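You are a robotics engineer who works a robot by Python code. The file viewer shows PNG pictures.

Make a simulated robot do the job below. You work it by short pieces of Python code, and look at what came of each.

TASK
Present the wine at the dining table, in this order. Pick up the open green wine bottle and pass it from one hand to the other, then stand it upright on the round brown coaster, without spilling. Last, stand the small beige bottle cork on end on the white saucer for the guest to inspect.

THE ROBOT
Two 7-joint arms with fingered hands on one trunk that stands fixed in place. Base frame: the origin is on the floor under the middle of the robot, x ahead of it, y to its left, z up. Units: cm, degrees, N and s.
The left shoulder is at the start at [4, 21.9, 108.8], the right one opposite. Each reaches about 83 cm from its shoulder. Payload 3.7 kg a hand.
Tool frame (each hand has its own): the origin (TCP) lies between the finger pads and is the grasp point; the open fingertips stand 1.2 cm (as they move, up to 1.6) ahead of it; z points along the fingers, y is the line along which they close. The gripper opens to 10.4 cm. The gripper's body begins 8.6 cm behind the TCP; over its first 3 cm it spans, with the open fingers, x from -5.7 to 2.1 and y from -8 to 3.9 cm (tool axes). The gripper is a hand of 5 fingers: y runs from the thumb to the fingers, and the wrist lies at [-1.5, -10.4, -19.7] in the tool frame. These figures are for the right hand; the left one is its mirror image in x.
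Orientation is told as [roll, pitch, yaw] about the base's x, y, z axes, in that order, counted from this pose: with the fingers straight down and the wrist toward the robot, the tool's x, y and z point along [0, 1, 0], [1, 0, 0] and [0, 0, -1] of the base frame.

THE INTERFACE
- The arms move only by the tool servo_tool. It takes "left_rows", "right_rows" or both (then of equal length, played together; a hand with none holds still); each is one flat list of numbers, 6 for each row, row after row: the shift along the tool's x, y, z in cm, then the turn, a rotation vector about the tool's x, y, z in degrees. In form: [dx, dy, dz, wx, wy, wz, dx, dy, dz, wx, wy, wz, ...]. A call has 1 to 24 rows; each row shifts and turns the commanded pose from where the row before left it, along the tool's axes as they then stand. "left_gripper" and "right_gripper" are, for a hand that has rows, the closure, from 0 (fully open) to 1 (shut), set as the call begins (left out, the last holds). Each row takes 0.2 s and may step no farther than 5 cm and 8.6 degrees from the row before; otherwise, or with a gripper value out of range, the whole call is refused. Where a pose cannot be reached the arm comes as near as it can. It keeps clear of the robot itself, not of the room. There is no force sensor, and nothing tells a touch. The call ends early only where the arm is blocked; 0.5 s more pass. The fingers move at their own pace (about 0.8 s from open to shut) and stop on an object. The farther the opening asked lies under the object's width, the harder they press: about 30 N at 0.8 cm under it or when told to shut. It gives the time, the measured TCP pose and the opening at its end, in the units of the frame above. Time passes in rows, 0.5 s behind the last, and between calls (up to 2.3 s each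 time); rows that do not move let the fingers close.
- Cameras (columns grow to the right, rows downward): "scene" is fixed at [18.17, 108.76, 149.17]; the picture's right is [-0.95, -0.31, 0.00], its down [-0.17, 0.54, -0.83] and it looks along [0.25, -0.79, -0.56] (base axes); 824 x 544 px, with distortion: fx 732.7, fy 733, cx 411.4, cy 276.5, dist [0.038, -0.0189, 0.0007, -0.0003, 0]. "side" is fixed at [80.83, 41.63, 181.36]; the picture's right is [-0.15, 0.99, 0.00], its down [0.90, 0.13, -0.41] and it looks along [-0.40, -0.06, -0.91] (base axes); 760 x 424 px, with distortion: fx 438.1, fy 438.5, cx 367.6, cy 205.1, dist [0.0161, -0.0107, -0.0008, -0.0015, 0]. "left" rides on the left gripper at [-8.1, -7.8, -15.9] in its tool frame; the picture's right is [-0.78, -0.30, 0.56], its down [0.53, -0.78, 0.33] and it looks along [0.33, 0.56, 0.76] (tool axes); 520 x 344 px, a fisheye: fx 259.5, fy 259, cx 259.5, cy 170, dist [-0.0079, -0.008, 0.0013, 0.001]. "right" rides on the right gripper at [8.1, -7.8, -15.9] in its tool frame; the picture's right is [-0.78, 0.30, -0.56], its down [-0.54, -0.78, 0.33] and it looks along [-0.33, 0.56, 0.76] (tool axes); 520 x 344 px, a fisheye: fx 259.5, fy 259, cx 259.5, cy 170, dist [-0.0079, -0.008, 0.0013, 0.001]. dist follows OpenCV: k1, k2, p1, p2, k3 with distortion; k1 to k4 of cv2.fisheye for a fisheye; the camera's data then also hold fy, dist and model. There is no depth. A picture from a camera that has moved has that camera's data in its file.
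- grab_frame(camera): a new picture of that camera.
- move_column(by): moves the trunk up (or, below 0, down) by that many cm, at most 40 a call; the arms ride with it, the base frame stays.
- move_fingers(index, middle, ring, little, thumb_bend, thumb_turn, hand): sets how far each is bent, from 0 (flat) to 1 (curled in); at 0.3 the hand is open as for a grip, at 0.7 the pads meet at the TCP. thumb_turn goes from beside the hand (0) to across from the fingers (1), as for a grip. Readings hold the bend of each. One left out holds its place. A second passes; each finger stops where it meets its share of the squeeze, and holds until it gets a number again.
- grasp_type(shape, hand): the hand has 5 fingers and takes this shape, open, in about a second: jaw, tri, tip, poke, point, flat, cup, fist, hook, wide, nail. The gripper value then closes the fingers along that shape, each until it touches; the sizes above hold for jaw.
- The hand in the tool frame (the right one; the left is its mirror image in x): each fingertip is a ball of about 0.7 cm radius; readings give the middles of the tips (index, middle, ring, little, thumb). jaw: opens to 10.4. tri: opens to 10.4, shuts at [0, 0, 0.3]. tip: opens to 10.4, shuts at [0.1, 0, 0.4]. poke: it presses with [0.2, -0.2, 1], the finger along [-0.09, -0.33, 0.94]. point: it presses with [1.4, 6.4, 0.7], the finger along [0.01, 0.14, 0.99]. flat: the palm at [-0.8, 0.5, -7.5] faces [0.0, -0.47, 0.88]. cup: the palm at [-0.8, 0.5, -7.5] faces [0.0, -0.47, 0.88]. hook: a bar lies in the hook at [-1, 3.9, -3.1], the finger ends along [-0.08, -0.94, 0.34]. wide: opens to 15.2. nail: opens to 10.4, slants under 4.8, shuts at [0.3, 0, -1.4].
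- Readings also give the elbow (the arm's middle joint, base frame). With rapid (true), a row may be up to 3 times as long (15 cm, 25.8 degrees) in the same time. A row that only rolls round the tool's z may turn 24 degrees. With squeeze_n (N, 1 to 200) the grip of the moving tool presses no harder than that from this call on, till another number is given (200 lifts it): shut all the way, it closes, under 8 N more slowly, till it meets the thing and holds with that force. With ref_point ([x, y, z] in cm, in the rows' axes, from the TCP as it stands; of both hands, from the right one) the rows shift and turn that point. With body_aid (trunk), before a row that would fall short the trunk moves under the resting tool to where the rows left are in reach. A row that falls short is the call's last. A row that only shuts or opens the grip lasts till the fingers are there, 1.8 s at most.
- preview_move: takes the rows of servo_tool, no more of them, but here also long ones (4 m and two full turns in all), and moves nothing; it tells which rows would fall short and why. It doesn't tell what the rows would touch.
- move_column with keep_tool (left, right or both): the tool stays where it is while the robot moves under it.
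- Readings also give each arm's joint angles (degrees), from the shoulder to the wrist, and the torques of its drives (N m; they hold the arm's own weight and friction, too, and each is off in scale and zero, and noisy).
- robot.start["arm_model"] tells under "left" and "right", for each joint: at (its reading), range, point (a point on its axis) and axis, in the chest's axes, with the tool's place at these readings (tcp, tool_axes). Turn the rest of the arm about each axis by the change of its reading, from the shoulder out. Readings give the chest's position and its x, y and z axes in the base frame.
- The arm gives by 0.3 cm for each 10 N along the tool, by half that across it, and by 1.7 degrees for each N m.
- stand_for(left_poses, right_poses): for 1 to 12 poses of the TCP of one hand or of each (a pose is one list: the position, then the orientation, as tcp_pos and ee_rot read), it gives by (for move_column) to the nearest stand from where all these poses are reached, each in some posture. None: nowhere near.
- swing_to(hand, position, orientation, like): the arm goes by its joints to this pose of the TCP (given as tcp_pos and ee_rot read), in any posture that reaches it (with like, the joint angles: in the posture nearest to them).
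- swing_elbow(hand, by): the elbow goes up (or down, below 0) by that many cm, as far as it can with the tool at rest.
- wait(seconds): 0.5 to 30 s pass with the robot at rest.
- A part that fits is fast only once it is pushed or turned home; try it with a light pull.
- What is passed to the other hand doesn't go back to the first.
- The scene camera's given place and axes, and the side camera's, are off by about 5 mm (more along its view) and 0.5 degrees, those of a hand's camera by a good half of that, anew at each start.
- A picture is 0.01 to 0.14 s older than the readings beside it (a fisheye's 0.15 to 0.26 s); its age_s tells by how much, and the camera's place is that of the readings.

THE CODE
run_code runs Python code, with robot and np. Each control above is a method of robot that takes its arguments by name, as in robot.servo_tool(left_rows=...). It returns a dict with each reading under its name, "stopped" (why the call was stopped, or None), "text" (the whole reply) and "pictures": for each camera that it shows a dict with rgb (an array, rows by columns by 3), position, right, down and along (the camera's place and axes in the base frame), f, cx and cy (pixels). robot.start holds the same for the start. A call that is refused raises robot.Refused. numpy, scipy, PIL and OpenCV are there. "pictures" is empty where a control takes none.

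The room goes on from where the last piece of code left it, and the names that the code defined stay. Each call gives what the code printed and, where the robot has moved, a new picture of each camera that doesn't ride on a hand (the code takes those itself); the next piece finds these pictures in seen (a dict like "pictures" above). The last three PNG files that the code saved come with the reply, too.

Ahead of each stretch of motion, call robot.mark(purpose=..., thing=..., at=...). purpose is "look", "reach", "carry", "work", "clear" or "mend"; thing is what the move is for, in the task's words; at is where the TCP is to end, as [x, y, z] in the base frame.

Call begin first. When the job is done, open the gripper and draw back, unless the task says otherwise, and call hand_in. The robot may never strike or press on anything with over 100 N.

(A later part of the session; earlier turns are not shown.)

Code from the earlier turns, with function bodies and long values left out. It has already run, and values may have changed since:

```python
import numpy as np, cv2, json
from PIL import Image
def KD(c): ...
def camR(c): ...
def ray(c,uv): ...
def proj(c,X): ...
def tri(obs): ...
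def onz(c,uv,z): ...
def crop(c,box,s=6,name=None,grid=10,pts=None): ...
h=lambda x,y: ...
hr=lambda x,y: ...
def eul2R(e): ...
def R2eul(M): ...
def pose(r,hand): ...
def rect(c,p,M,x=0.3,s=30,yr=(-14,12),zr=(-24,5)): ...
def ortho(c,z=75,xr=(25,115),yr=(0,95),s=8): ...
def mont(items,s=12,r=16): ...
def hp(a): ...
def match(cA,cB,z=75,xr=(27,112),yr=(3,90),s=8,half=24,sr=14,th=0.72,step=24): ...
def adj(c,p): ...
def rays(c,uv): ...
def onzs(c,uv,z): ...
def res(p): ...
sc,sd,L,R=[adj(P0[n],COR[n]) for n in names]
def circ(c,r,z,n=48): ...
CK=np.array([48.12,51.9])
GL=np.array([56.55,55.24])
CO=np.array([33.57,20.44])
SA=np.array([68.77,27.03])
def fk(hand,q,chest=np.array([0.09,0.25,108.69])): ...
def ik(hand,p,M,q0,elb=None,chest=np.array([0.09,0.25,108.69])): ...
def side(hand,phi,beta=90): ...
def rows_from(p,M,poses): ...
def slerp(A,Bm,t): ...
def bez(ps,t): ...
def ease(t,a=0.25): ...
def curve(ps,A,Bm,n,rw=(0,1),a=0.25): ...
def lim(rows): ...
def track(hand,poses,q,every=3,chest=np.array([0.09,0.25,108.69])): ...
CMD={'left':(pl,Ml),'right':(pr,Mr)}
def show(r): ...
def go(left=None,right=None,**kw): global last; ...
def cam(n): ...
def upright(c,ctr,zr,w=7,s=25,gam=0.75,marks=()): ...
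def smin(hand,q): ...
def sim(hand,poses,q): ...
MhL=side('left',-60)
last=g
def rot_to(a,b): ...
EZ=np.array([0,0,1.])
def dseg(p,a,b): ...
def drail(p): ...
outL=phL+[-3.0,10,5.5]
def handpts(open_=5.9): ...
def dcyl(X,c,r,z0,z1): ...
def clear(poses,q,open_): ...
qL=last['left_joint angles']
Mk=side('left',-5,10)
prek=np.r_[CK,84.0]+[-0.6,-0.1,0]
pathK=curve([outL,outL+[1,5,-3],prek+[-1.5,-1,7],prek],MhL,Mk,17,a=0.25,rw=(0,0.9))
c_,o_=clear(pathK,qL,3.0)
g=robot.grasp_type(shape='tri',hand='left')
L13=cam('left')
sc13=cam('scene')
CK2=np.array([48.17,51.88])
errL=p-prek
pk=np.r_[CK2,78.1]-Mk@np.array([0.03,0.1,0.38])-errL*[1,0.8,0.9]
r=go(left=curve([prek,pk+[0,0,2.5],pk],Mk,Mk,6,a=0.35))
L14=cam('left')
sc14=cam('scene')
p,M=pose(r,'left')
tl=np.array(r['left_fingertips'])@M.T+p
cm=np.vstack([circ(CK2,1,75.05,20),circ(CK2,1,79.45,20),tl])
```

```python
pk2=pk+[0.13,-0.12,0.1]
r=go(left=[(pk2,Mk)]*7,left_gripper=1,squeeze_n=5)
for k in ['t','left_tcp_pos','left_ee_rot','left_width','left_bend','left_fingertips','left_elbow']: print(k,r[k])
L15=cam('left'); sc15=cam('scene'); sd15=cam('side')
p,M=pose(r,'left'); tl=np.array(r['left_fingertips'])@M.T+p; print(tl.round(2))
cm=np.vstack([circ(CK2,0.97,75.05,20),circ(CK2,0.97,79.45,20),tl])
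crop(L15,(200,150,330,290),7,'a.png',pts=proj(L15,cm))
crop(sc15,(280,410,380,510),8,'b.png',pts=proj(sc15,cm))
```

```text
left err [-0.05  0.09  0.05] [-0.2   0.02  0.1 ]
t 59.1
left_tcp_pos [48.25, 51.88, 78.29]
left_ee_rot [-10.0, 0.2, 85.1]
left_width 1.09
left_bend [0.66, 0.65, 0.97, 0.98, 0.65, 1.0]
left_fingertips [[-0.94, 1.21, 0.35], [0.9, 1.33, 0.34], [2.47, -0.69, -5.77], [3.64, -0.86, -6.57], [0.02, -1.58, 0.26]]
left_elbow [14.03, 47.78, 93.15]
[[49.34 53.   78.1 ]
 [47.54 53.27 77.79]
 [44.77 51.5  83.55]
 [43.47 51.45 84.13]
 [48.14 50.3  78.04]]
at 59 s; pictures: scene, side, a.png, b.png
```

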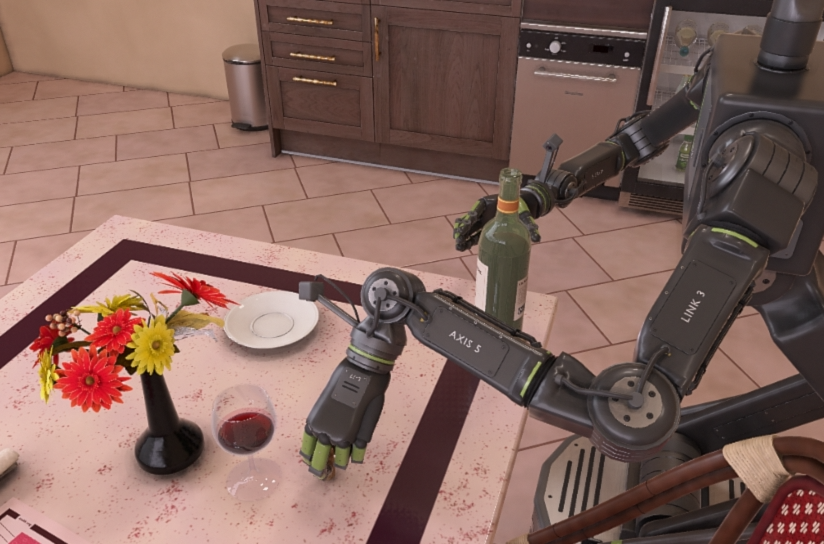

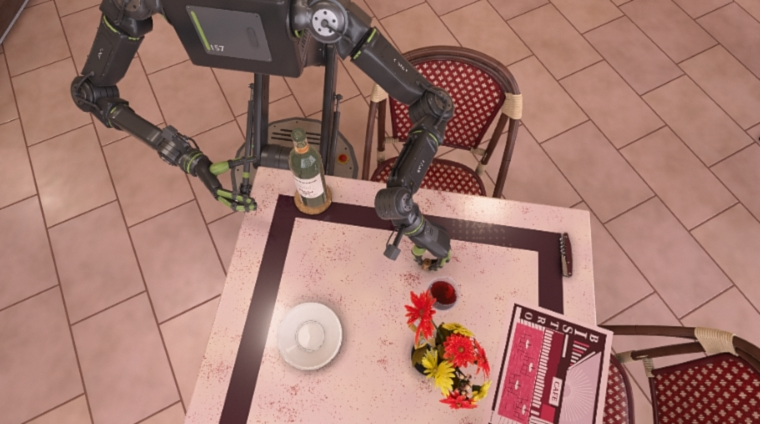

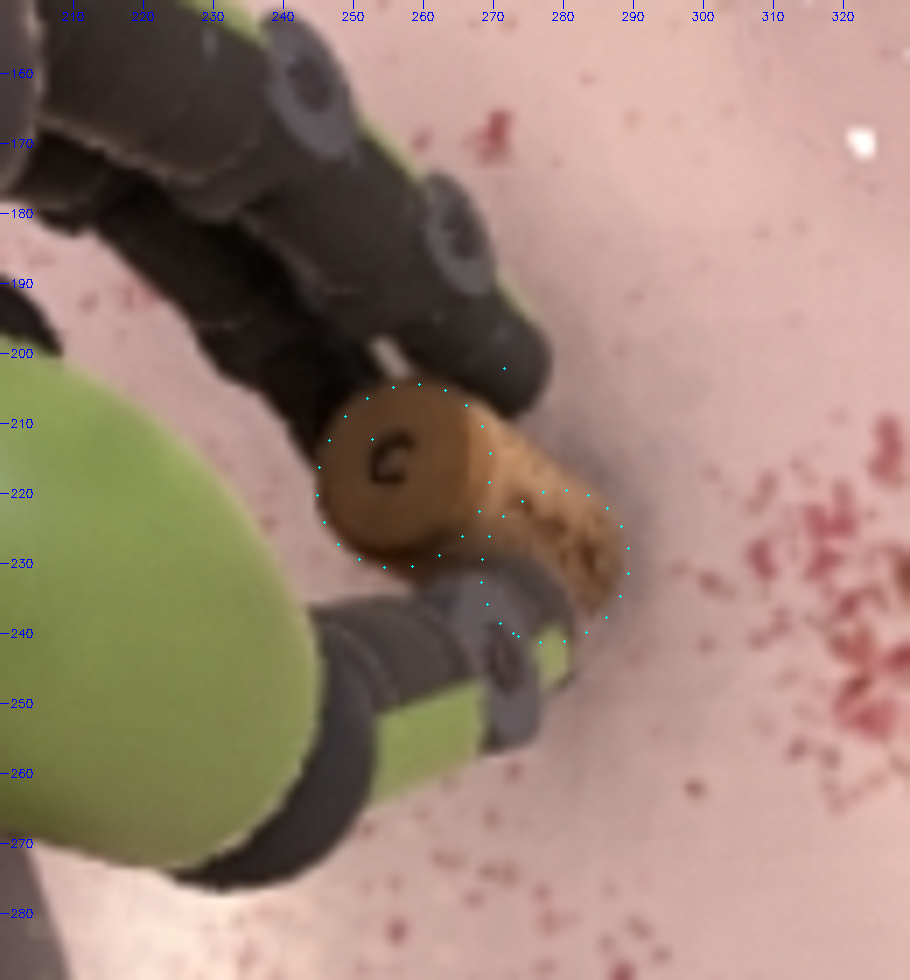

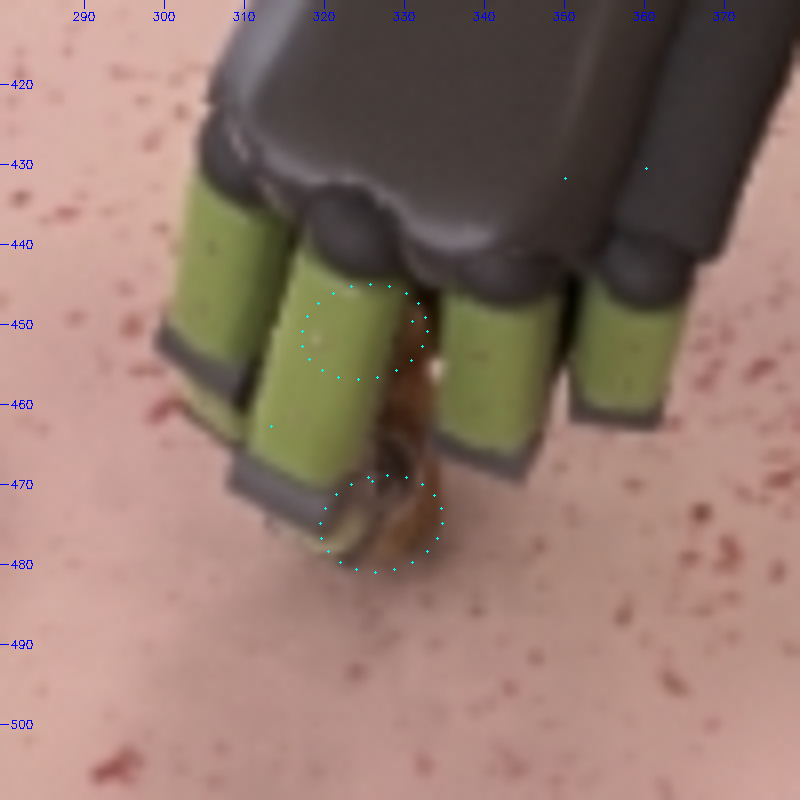

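```python
pG,MG=pose(last,'left'); qL=last['left_joint angles']
ckB=MG.T@(np.r_[CK2,75.05]-pG); ckA=MG.T@EZ; print(ckB,ckA)
def plan(phi,ez=None,n=24):
    Ms=side('left',phi,10); ps=np.r_[SA,75.5]-Ms@ckB
    pa=curve([pk2,pk2+[-0.5,-0.5,9],[50,38,86],ps+[-3,1,8],ps+[0,0,2.5]],Mk,Ms,n,rw=(0.1,0.95),a=0.25)
    q=qL if ez is None else ik('left',pk2,Mk,np.array(qL),elb=ez)[0]
    c_,o_=clear(pa+[(ps,Ms)],q,1.4)
    print(phi,ez,c_,o_[-1][0].round(0),o_[-1][2][3].round(0),o_[-1][2][5].round(0),round(o_[-1][1],2))
    return pa,ps,Ms
for phi in (-50,-70,-90,-110):
    for ez in (None,102): plan(phi,ez)
```

```text
[0.6411175  0.0044764  3.17694009] [-0.17364712 -0.00349065 -0.98480175]
-50 None {'glass': 2.8, 'foot': 4.1, 'flower': 5.1, 'vase': 11.6, 'bottle': 1.6, 'chair': 17.9} [ 58.  23. -42.  60.  19. -74.  66.] [30. 33. 94.] [58. 24. 98.] 0.0
-50 102 {'glass': 2.8, 'foot': 4.1, 'flower': 5.1, 'vase': 11.6, 'bottle': 4.0, 'chair': 21.6} [ 69.  29. -69.  60.  36. -68.  77.] [31. 36. 99.] [58. 24. 98.] 0.0
-70 None {'glass': 2.8, 'foot': 4.1, 'flower': 5.1, 'vase': 11.4, 'bottle': 3.8, 'chair': 17.9} [ 56.  26. -40.  60.  31. -65.  42.] [29. 35. 94.] [57. 28. 98.] 0.0
-70 102 {'glass': 2.8, 'foot': 4.1, 'flower': 5.1, 'vase': 11.4, 'bottle': 6.0, 'chair': 21.6} [ 67.  33. -67.  60.  47. -57.  53.] [30. 38. 99.] [57. 28. 98.] 0.0
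-90 None {'glass': 2.7, 'foot': 4.1, 'flower': 5.1, 'vase': 10.7, 'bottle': 5.0, 'chair': 17.9} [ 58.  27. -37.  53.  48. -60.  12.] [29. 35. 95.] [58. 32. 98.] 0.0
-90 102 {'glass': 2.7, 'foot': 4.1, 'flower': 5.1, 'vase': 10.7, 'bottle': 7.3, 'chair': 21.6} [ 67.  33. -64.  53.  65. -51.  20.] [30. 38. 99.] [58. 32. 98.] 0.0
-110 None {'glass': 2.6, 'foot': 4.1, 'flower': 3.8, 'vase': 10.1, 'bottle': 3.8, 'chair': 17.9} [ 64.  23. -34.  37.  63. -63. -22.] [31. 33. 97.] [61. 35. 98.] 0.0
-110 102 {'glass': 2.6, 'foot': 4.1, 'flower': 3.8, 'vase': 10.1, 'bottle': 5.9, 'chair': 21.6} [ 70.  28. -58.  37.  83. -56. -20.] [ 31.  35. 100.] [61. 35. 98.] 0.0
at 59 s; pictures: none, as the robot has not moved
```

```python
pa,ps,Ms=plan(-88,None,24)
rr=rows_from(pk2,Mk,pa); print(lim(rr))
pv=robot.preview_move(left_rows=rr)['text']; print(pv); assert pv.startswith('every row')
ab=pa[-1][0]; mid=np.array([57.5,36.5,85.0]); Mm=side('left',-55,10)
pa1=curve([pk2,pk2+[-0.5,-0.5,8],[50.5,43,85.5],mid],Mk,Mm,13,rw=(0.15,1),a=0.3)
c_,o_=clear(pa1,qL,1.4); print(lim(rows_from(pk2,Mk,pa1)),c_,o_[-1][2][3].round(1))
assert c_['bottle']>6 and c_['glass']>2
robot.mark(purpose='carry',thing='small beige bottle cork onto the white saucer',at=[float(v) for v in ps])
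r=go(left=pa1)
for k in ['t','left_tcp_pos','left_width','left_fingertips','left_joint angles','left_elbow','chest position']: print(k,r[k])
pa2=curve([mid,mid+[5,-4.5,-0.3],ab+[-1.5,1,2.5],ab],Mm,Ms,11,rw=(0,0.95),a=0.3)
c_,o_=clear(pa2+[(ps,Ms)],r['left_joint angles'],1.4); print(c_,o_[-1][2][3].round(1))
L16=cam('left'); p,M=pose(r,'left')
cmT=(np.vstack([circ(CK2,0.97,75.05,20),circ(CK2,0.97,79.45,20)])-pG)@MG
crop(L16,(200,150,330,290),7,'a.png',pts=proj(L16,cmT@M.T+p))
```

```text
-88 None {'glass': 2.7, 'foot': 4.1, 'flower': 5.1, 'vase': 10.8, 'bottle': 4.9, 'chair': 17.9} [ 58.  27. -37.  54.  46. -61.  15.] [29. 35. 95.] [58. 31. 98.] 0.0
(24, np.float64(2.11), np.float64(5.42))
every row is in reach
left fingertips at the last pose, as now bent (base frame): [[70.0, 26.1, 81.2], [69.9, 27.8, 80.9], [68.0, 30.5, 87.3], [67.9, 31.6, 87.6], [67.1, 26.8, 81.2]]
(13, np.float64(2.41), np.float64(6.46)) {'glass': 2.4, 'foot': 4.1, 'flower': 5.1, 'vase': 10.1, 'bottle': 9.2, 'chair': 17.9} [20.5 44.7 94. ]
left err [-0.07 -0.14  0.16] [ 0.06 -0.08  0.1 ]
t 64.1
left_tcp_pos [57.43, 36.36, 85.16]
left_width 1.08
left_fingertips [[-0.84, 1.18, 0.4], [0.92, 1.25, 0.47], [2.58, -0.63, -6.45], [3.55, -0.64, -6.93], [0.02, -1.58, 0.26]]
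left_joint angles [44.2, 47.4, -29.6, 95.5, 33.1, -85.8, 59.7]
left_elbow [20.87, 44.45, 93.93]
chest position [0.15, 0.06, 108.67]
{'glass': 7.7, 'foot': 12.9, 'flower': 5.4, 'vase': 9.8, 'bottle': 4.9, 'chair': 23.9} [29.2 35.2 94.8]
at 65 s; pictures: scene, side, a.png
```

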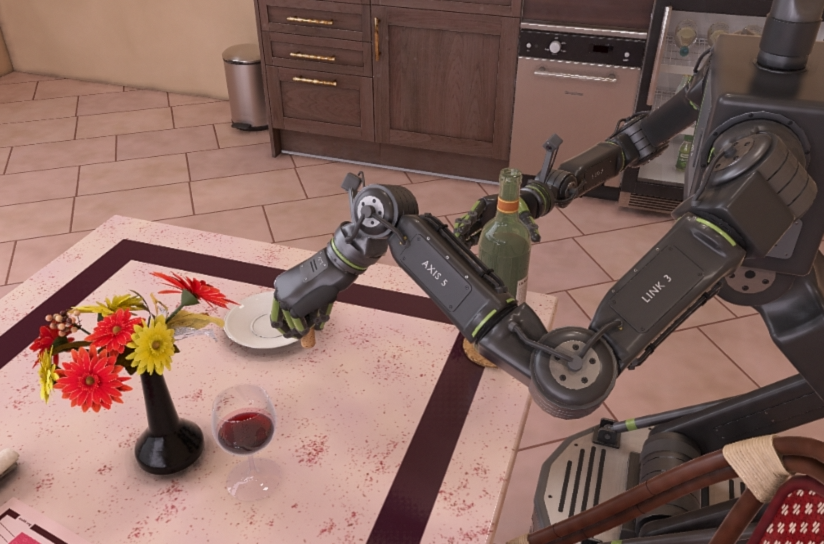

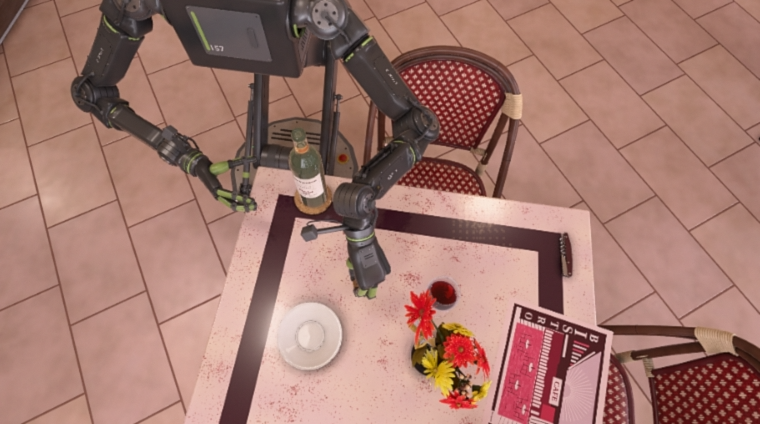

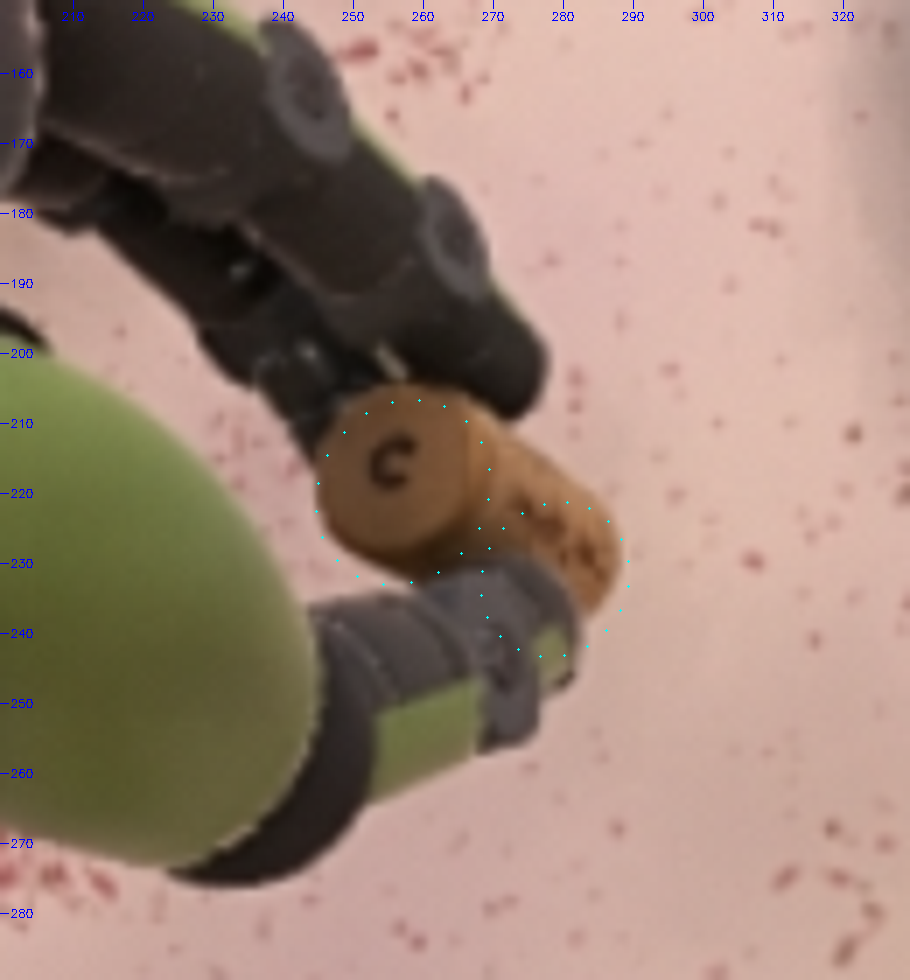

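```python
ab=ps+[0,0,1.5]
pa2=curve([mid,mid+[5,-4.5,-0.3],ab+[-1.5,1,3.5],ab],Mm,Ms,11,rw=(0,0.95),a=0.3)
r=go(left=pa2)
for k in ['t','left_tcp_pos','left_ee_rot','left_width','left_fingertips','left_joint angles','left_elbow','chest position']: print(k,r[k])
L17=cam('left'); sc17=cam('scene'); sd17=cam('side'); R17=cam('right'); p,M=pose(r,'left')
print('cork bottom',p+M@ckB,M@ckA)
W=np.vstack([cmT@M.T+p,circ(SA,3.0,75.5),circ(SA,7.5,77)])
crop(L17,(170,120,380,330),5,'a.png',pts=proj(L17,W))
crop(sc17,(215,260,335,360),9,'b.png',pts=proj(sc17,W))
print(proj(R17,np.r_[SA,76]))
crop(R17,(0,0,520,344),2,'c.png',grid=20,pts=proj(R17,W))
```

```text
left err [-0.03 -0.17  0.23] [ 0.  -0.1  0.1]
t 69.5
left_tcp_pos [68.74, 26.78, 80.47]
left_ee_rot [-10.0, -0.1, 2.1]
left_width 1.31
left_fingertips [[-0.9, 1.17, 0.36], [0.73, 1.22, 0.38], [2.51, -0.47, -6.4], [3.67, -0.49, -6.92], [-0.2, -1.63, 0.3]]
left_joint angles [58.7, 27.7, -36.7, 57.1, 45.7, -63.4, 16.8]
left_elbow [29.16, 35.82, 95.22]
chest position [0.18, -0.05, 108.68]
cork bottom [68.74720368 26.86002534 77.23000863] [-5.23244733e-03 -1.91865133e-04  9.99986292e-01]
[[319.34260159 106.17230629]]
at 70 s; pictures: scene, side, a.png, b.png, c.png
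```

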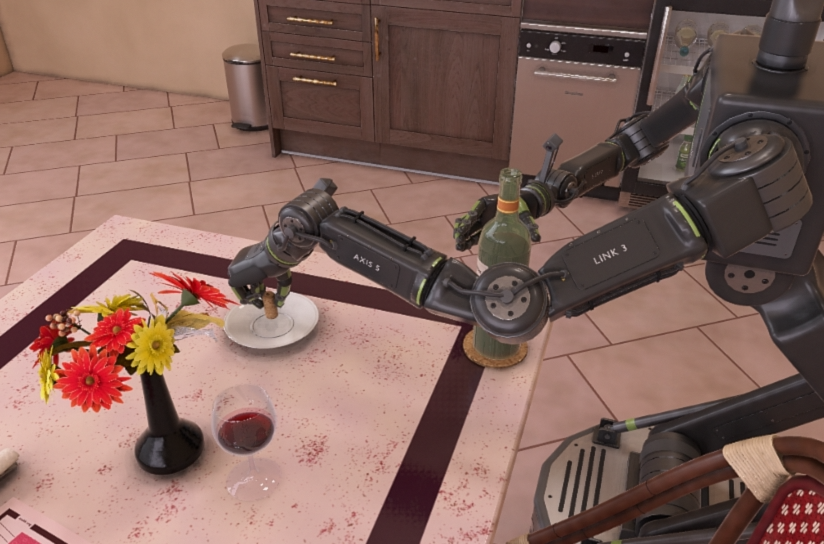

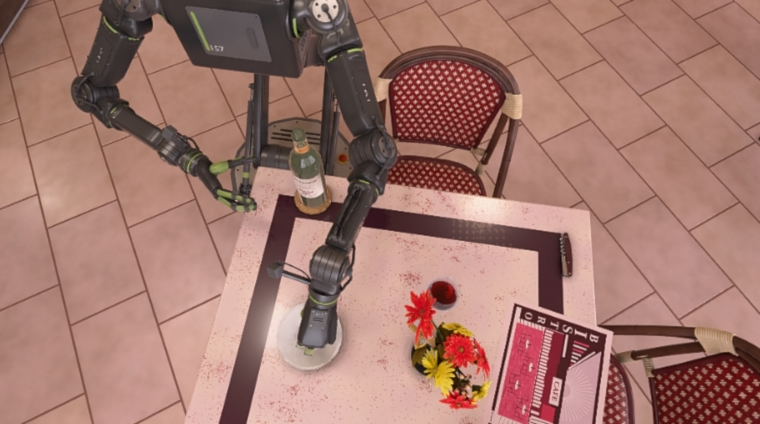

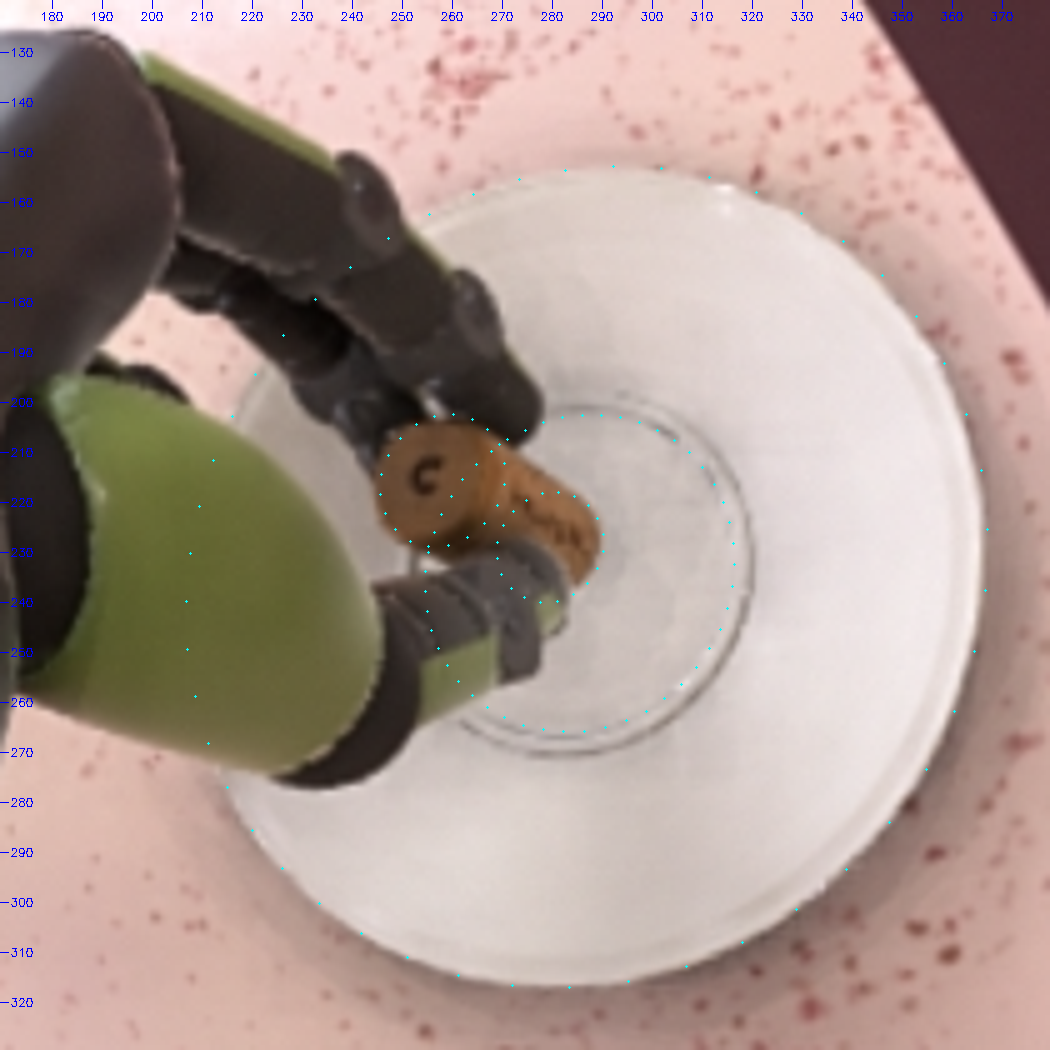

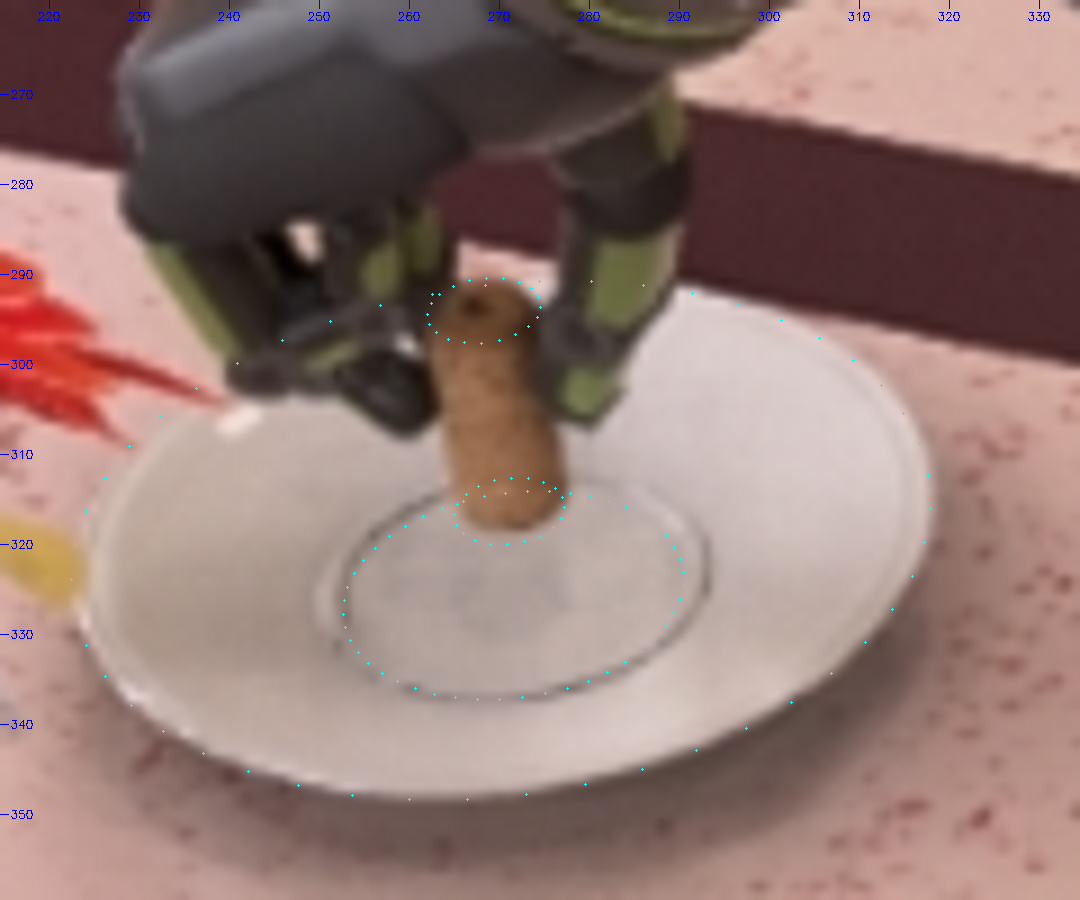

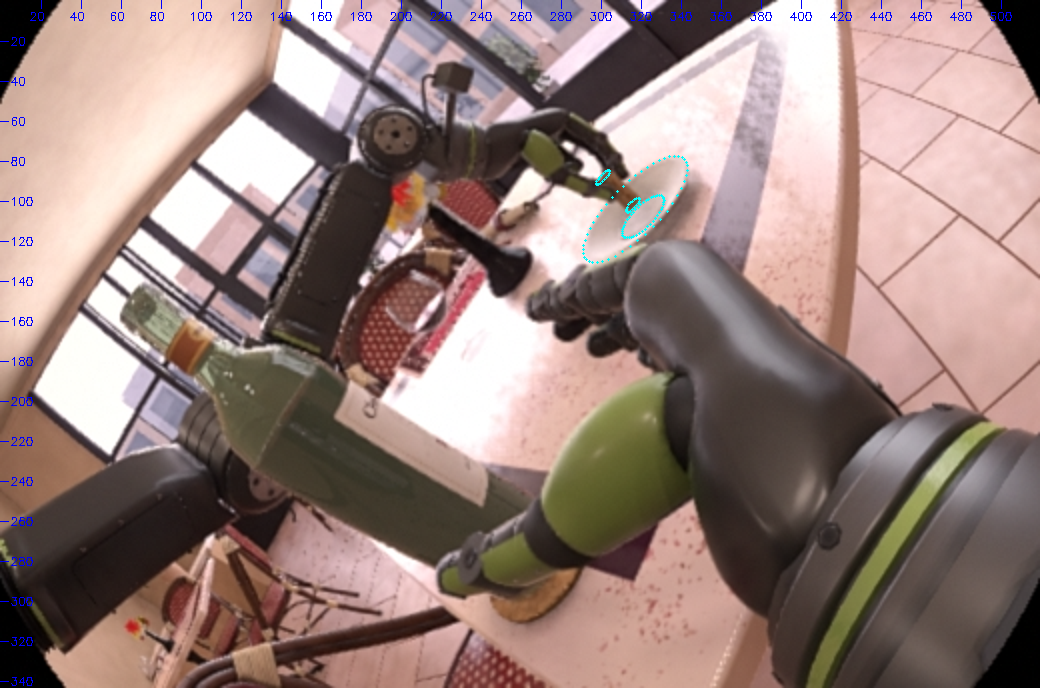

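```python
pd=ab+[0.02,0.12,-1.75]
r=go(left=curve([ab,pd],Ms,Ms,5,a=0.3))
for k in ['t','left_tcp_pos','left_ee_rot','left_width','left_fingertips','left_elbow']: print(k,r[k])
L18=cam('left'); sc18=cam('scene'); p,M=pose(r,'left')
print('cork bottom',p+M@ckB,M@ckA)
W=np.vstack([cmT@M.T+p,circ(SA,3.0,75.5)])
Image.fromarray(np.hstack([crop(L17,(220,180,320,280),7),crop(L18,(220,180,320,280),7)])).save('a.png')
Image.fromarray(np.hstack([crop(sc18,(240,285,305,345),11),crop(sc18,(240,285,305,345),11,pts=proj(sc18,W))])).save('b.png')
```

```text
left err [ 0.15 -0.07  0.47] [ 0.01 -0.2   0.1 ]
t 72.8
left_tcp_pos [68.94, 27.0, 78.96]
left_ee_rot [-10.0, -0.2, 2.1]
left_width 1.26
left_fingertips [[-0.93, 1.12, 0.42], [0.73, 1.22, 0.38], [2.51, -0.47, -6.4], [3.67, -0.49, -6.92], [-0.08, -1.64, 0.29]]
left_elbow [29.14, 35.64, 94.75]
cork bottom [68.95285471 27.08023255 75.72003125] [-6.97657164e-03 -2.55819269e-04  9.99975631e-01]
at 73 s; pictures: scene, side, a.png, b.png
```

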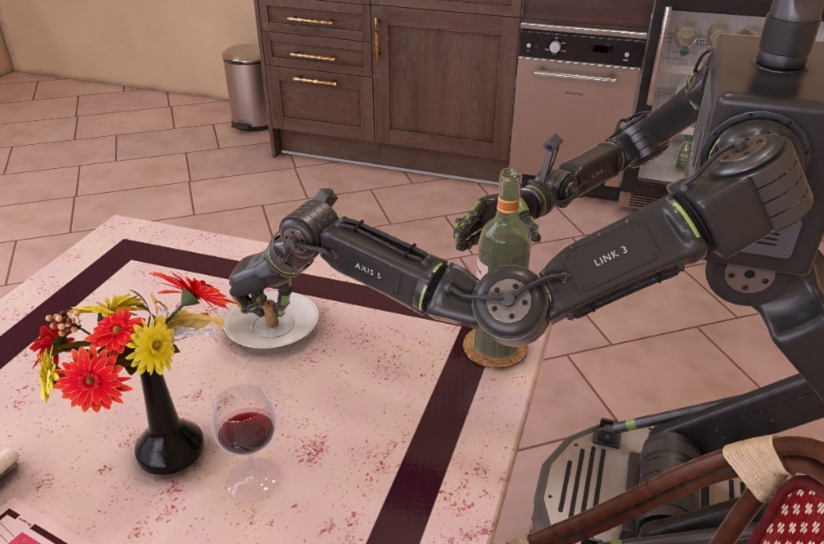

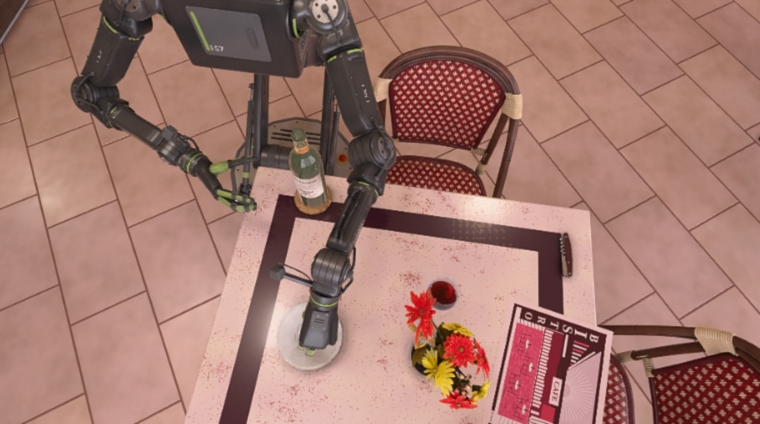

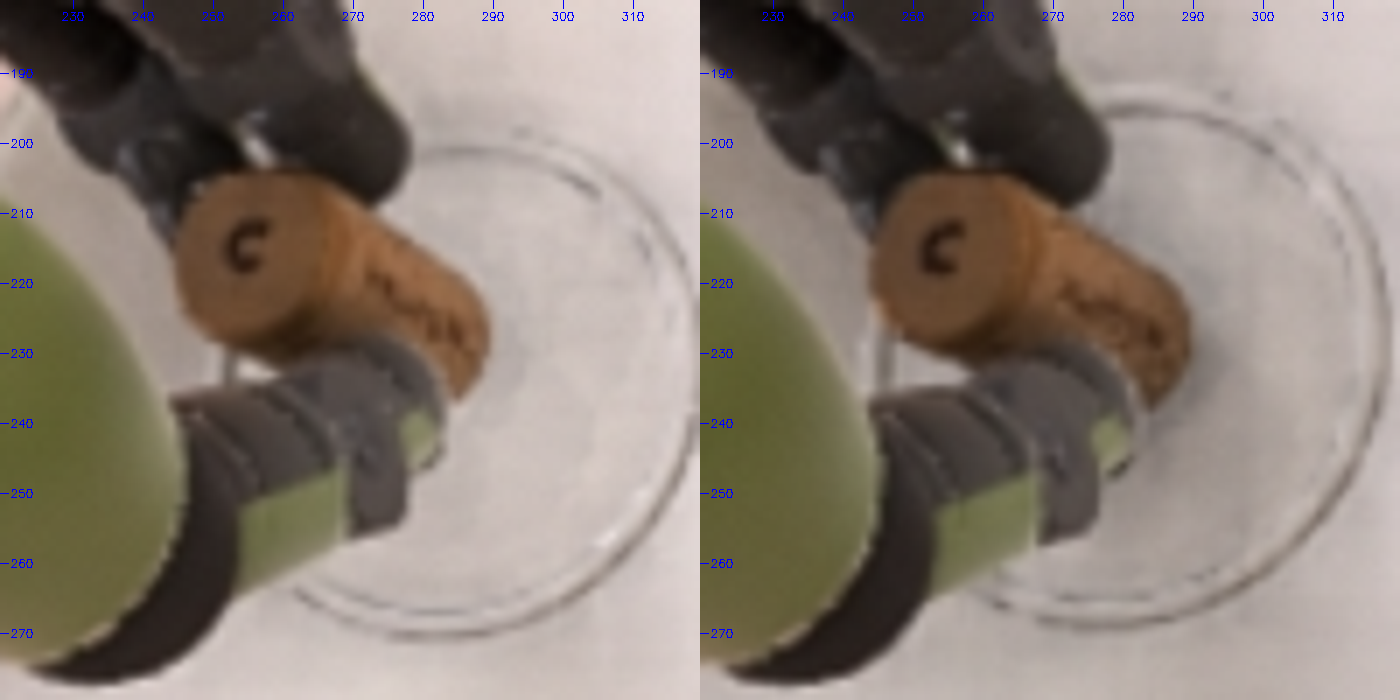

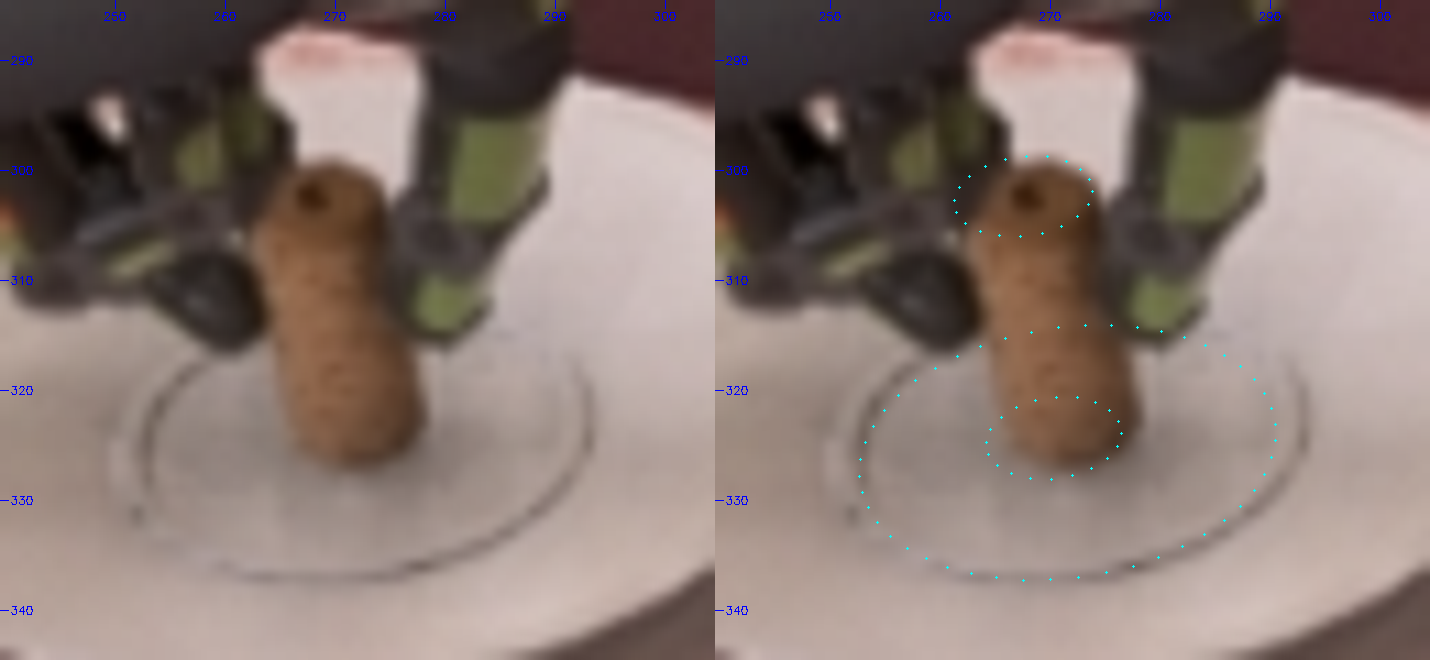

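```python
pd2=pd+[0,0,-0.22]
r=go(left=[((pd+pd2)/2,Ms),(pd2,Ms)])
print(r['left_tcp_pos'],r['left_fingertips'])
L19=cam('left'); sc19=cam('scene')
upL=pd2+[-5,2,11]
robot.mark(purpose='clear',thing='small beige bottle cork',at=[float(v) for v in upL])
r=go(left=[CMD['left']],left_gripper=0.55)
for k in ['t','left_tcp_pos','left_width','left_fingertips','left_elbow']: print(k,r[k])
L20=cam('left'); sc20=cam('scene')
Image.fromarray(np.hstack([crop(L19,(220,180,320,280),7),crop(L20,(220,180,320,280),7)])).save('a.png')
Image.fromarray(np.hstack([crop(sc19,(240,285,305,345),11),crop(sc20,(240,285,305,345),11)])).save('b.png')
```

```text
left err [ 0.13 -0.13  0.57] [-0.18 -0.51  0.1 ]
[68.92, 26.94, 78.84] [[-0.93, 1.12, 0.42], [0.83, 1.22, 0.36], [2.51, -0.47, -6.4], [3.67, -0.49, -6.92], [-0.09, -1.52, 0.28]]
left err [ 0.07 -0.08  0.24] [-0.19 -0.31  0.2 ]
t 77.2
left_tcp_pos [68.86, 26.99, 78.51]
left_width 4.67
left_fingertips [[-0.89, 3.13, 0.37], [0.91, 3.14, 0.41], [2.52, -0.82, -5.69], [3.61, -0.79, -6.23], [0.03, -3.18, 0.22]]
left_elbow [29.1, 35.41, 94.5]
at 77 s; pictures: scene, side, a.png, b.png
```

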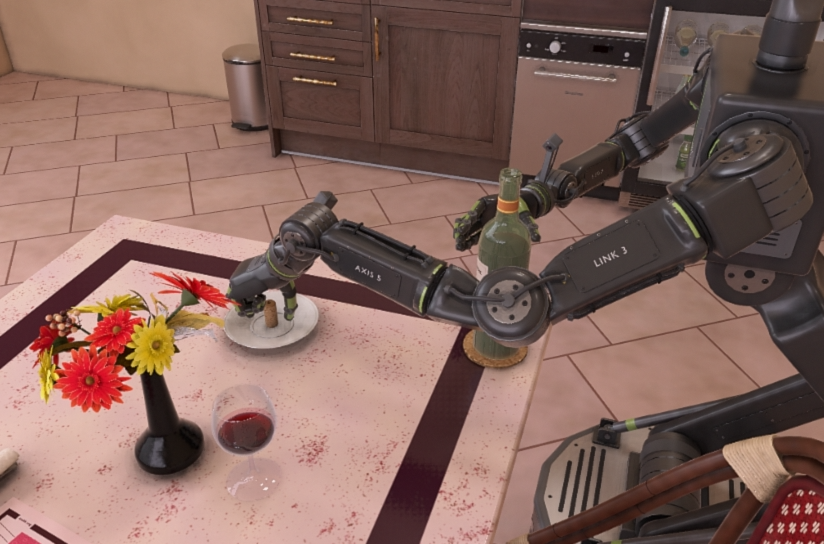

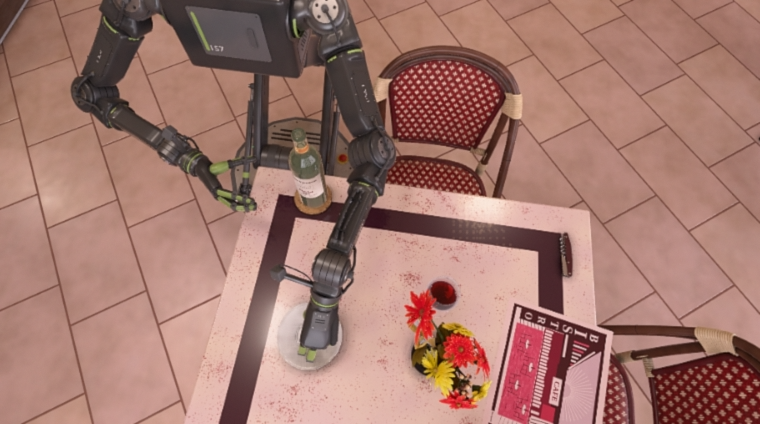

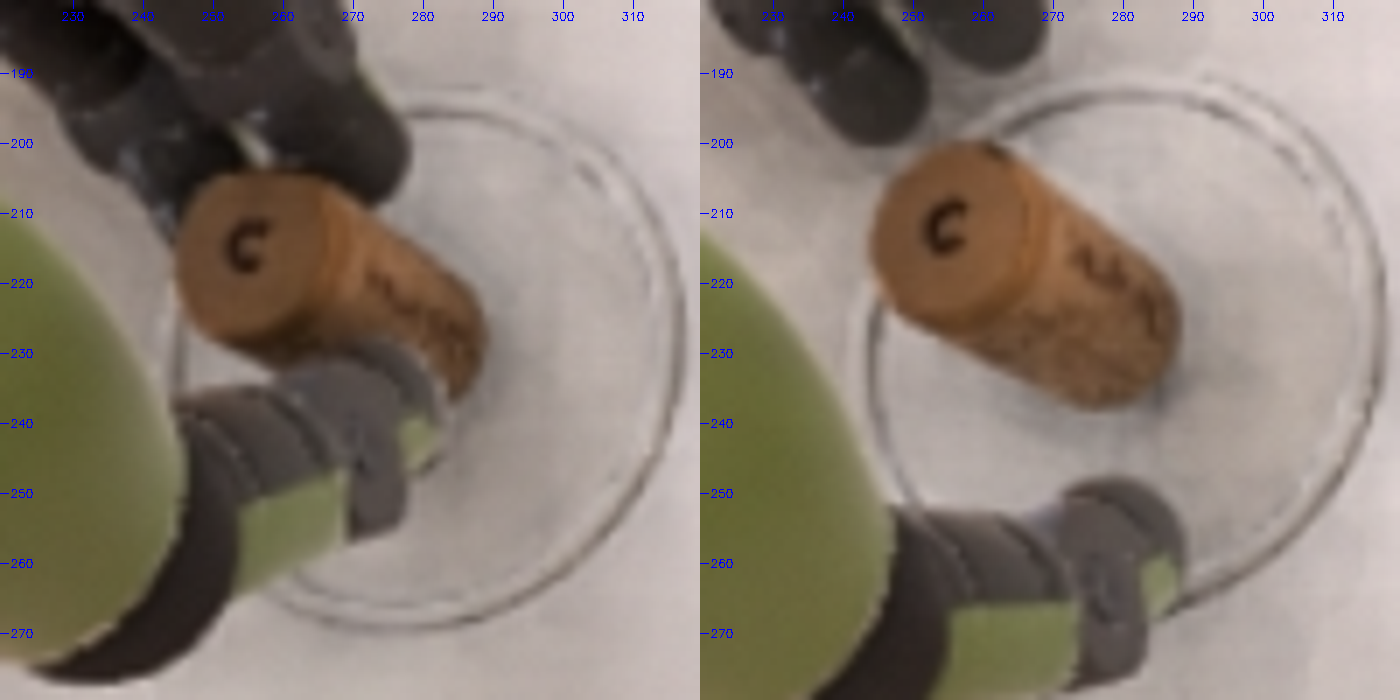

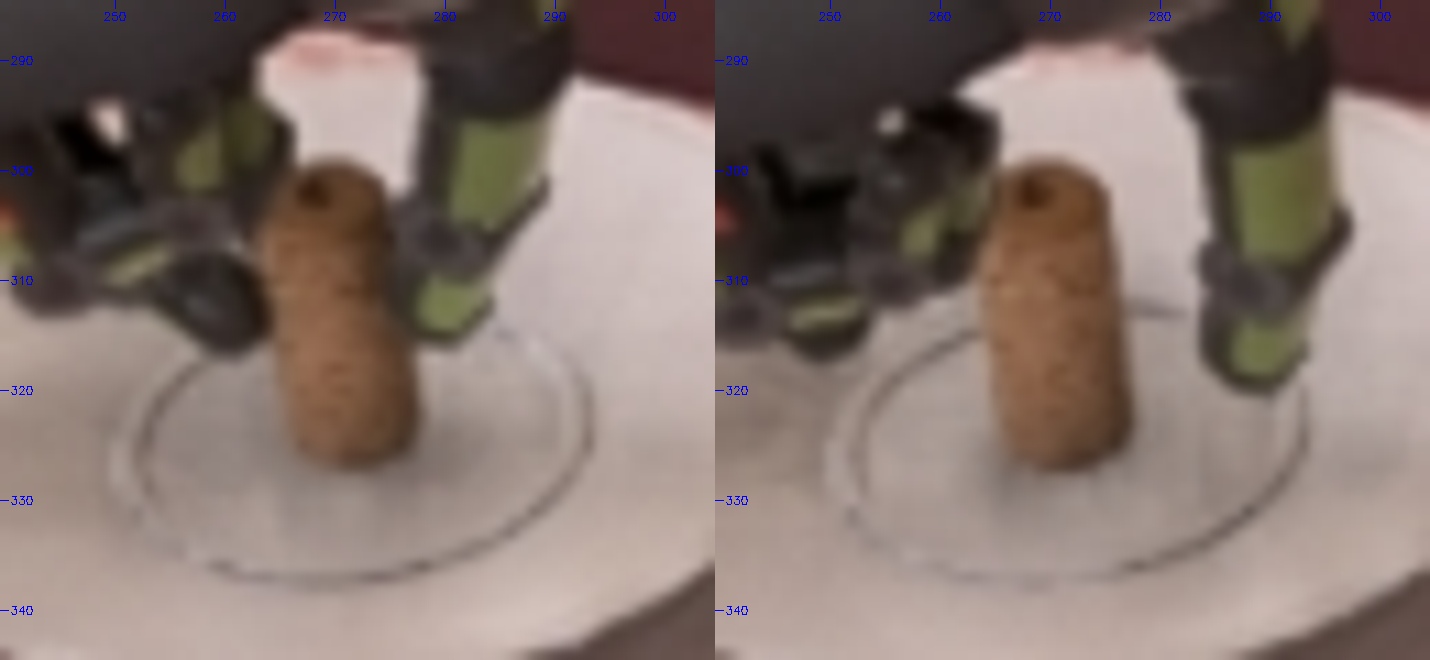

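```python
upL=np.array([55,36,94.]); Me=side('left',-80,10)
pe=curve([pd2,pd2+[0,0,9],pd2+[-3,2,13],upL],Ms,Me,12,rw=(0.3,1),a=0.3)
c_,o_=clear(pe,last['left_joint angles'],5.9); print(lim(rows_from(pd2,Ms,pe)),c_,o_[-1][0].round(0),o_[-1][2][3].round(1))
print([np.round(x[0]-pd2,1).tolist() for x in pe[:6]])
pv=robot.preview_move(left_rows=rows_from(pd2,Ms,pe))['text']; print(pv)
assert pv.startswith('every row') and min(c_.values())>2
robot.mark(purpose='clear',thing='small beige bottle cork',at=[float(v) for v in upL])
r=go(left=pe,left_gripper=0)
for k in ['t','left_tcp_pos','left_width','left_elbow','right_width']: print(k,r[k])
scE=cam('scene'); sdE=cam('side'); LE=cam('left'); RE=cam('right')
crop(scE,(190,150,560,520),3,'a.png',grid=20)
Image.fromarray(np.hstack([ortho(sd),ortho(sdE)])).save('b.png')
Image.fromarray(np.vstack([crop(LE,(0,0,520,344),2,grid=0),crop(RE,(0,0,520,344),2,grid=0)])).save('c.png')
```

```text
(12, np.float64(3.02), np.float64(1.36)) {'glass': 9.7, 'foot': 19.5, 'flower': 2.5, 'vase': 9.4, 'bottle': 4.9, 'chair': 24.9} [ 51.  54. -24.  97.  56. -86.  33.] [20.1 47.1 98. ]
[[-0.0, 0.0, 0.4], [-0.0, 0.0, 1.7], [-0.2, 0.1, 3.8], [-0.8, 0.6, 6.5], [-2.1, 1.4, 9.2], [-3.9, 2.5, 11.3]]
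every row is in reach
left fingertips at the last pose, as now bent (base frame): [[58.2, 35.5, 94.0], [57.9, 37.3, 93.6], [53.7, 39.2, 99.3], [53.4, 40.3, 99.7], [51.8, 35.3, 93.9]]
left err [-0.06 -0.01  0.37] [-0.15 -0.33 -0.2 ]
t 82.1
left_tcp_pos [54.94, 35.99, 94.37]
left_width 9.79
left_elbow [20.12, 47.17, 98.29]
right_width 9.65
at 82 s; pictures: scene, side, a.png, b.png, c.png
```

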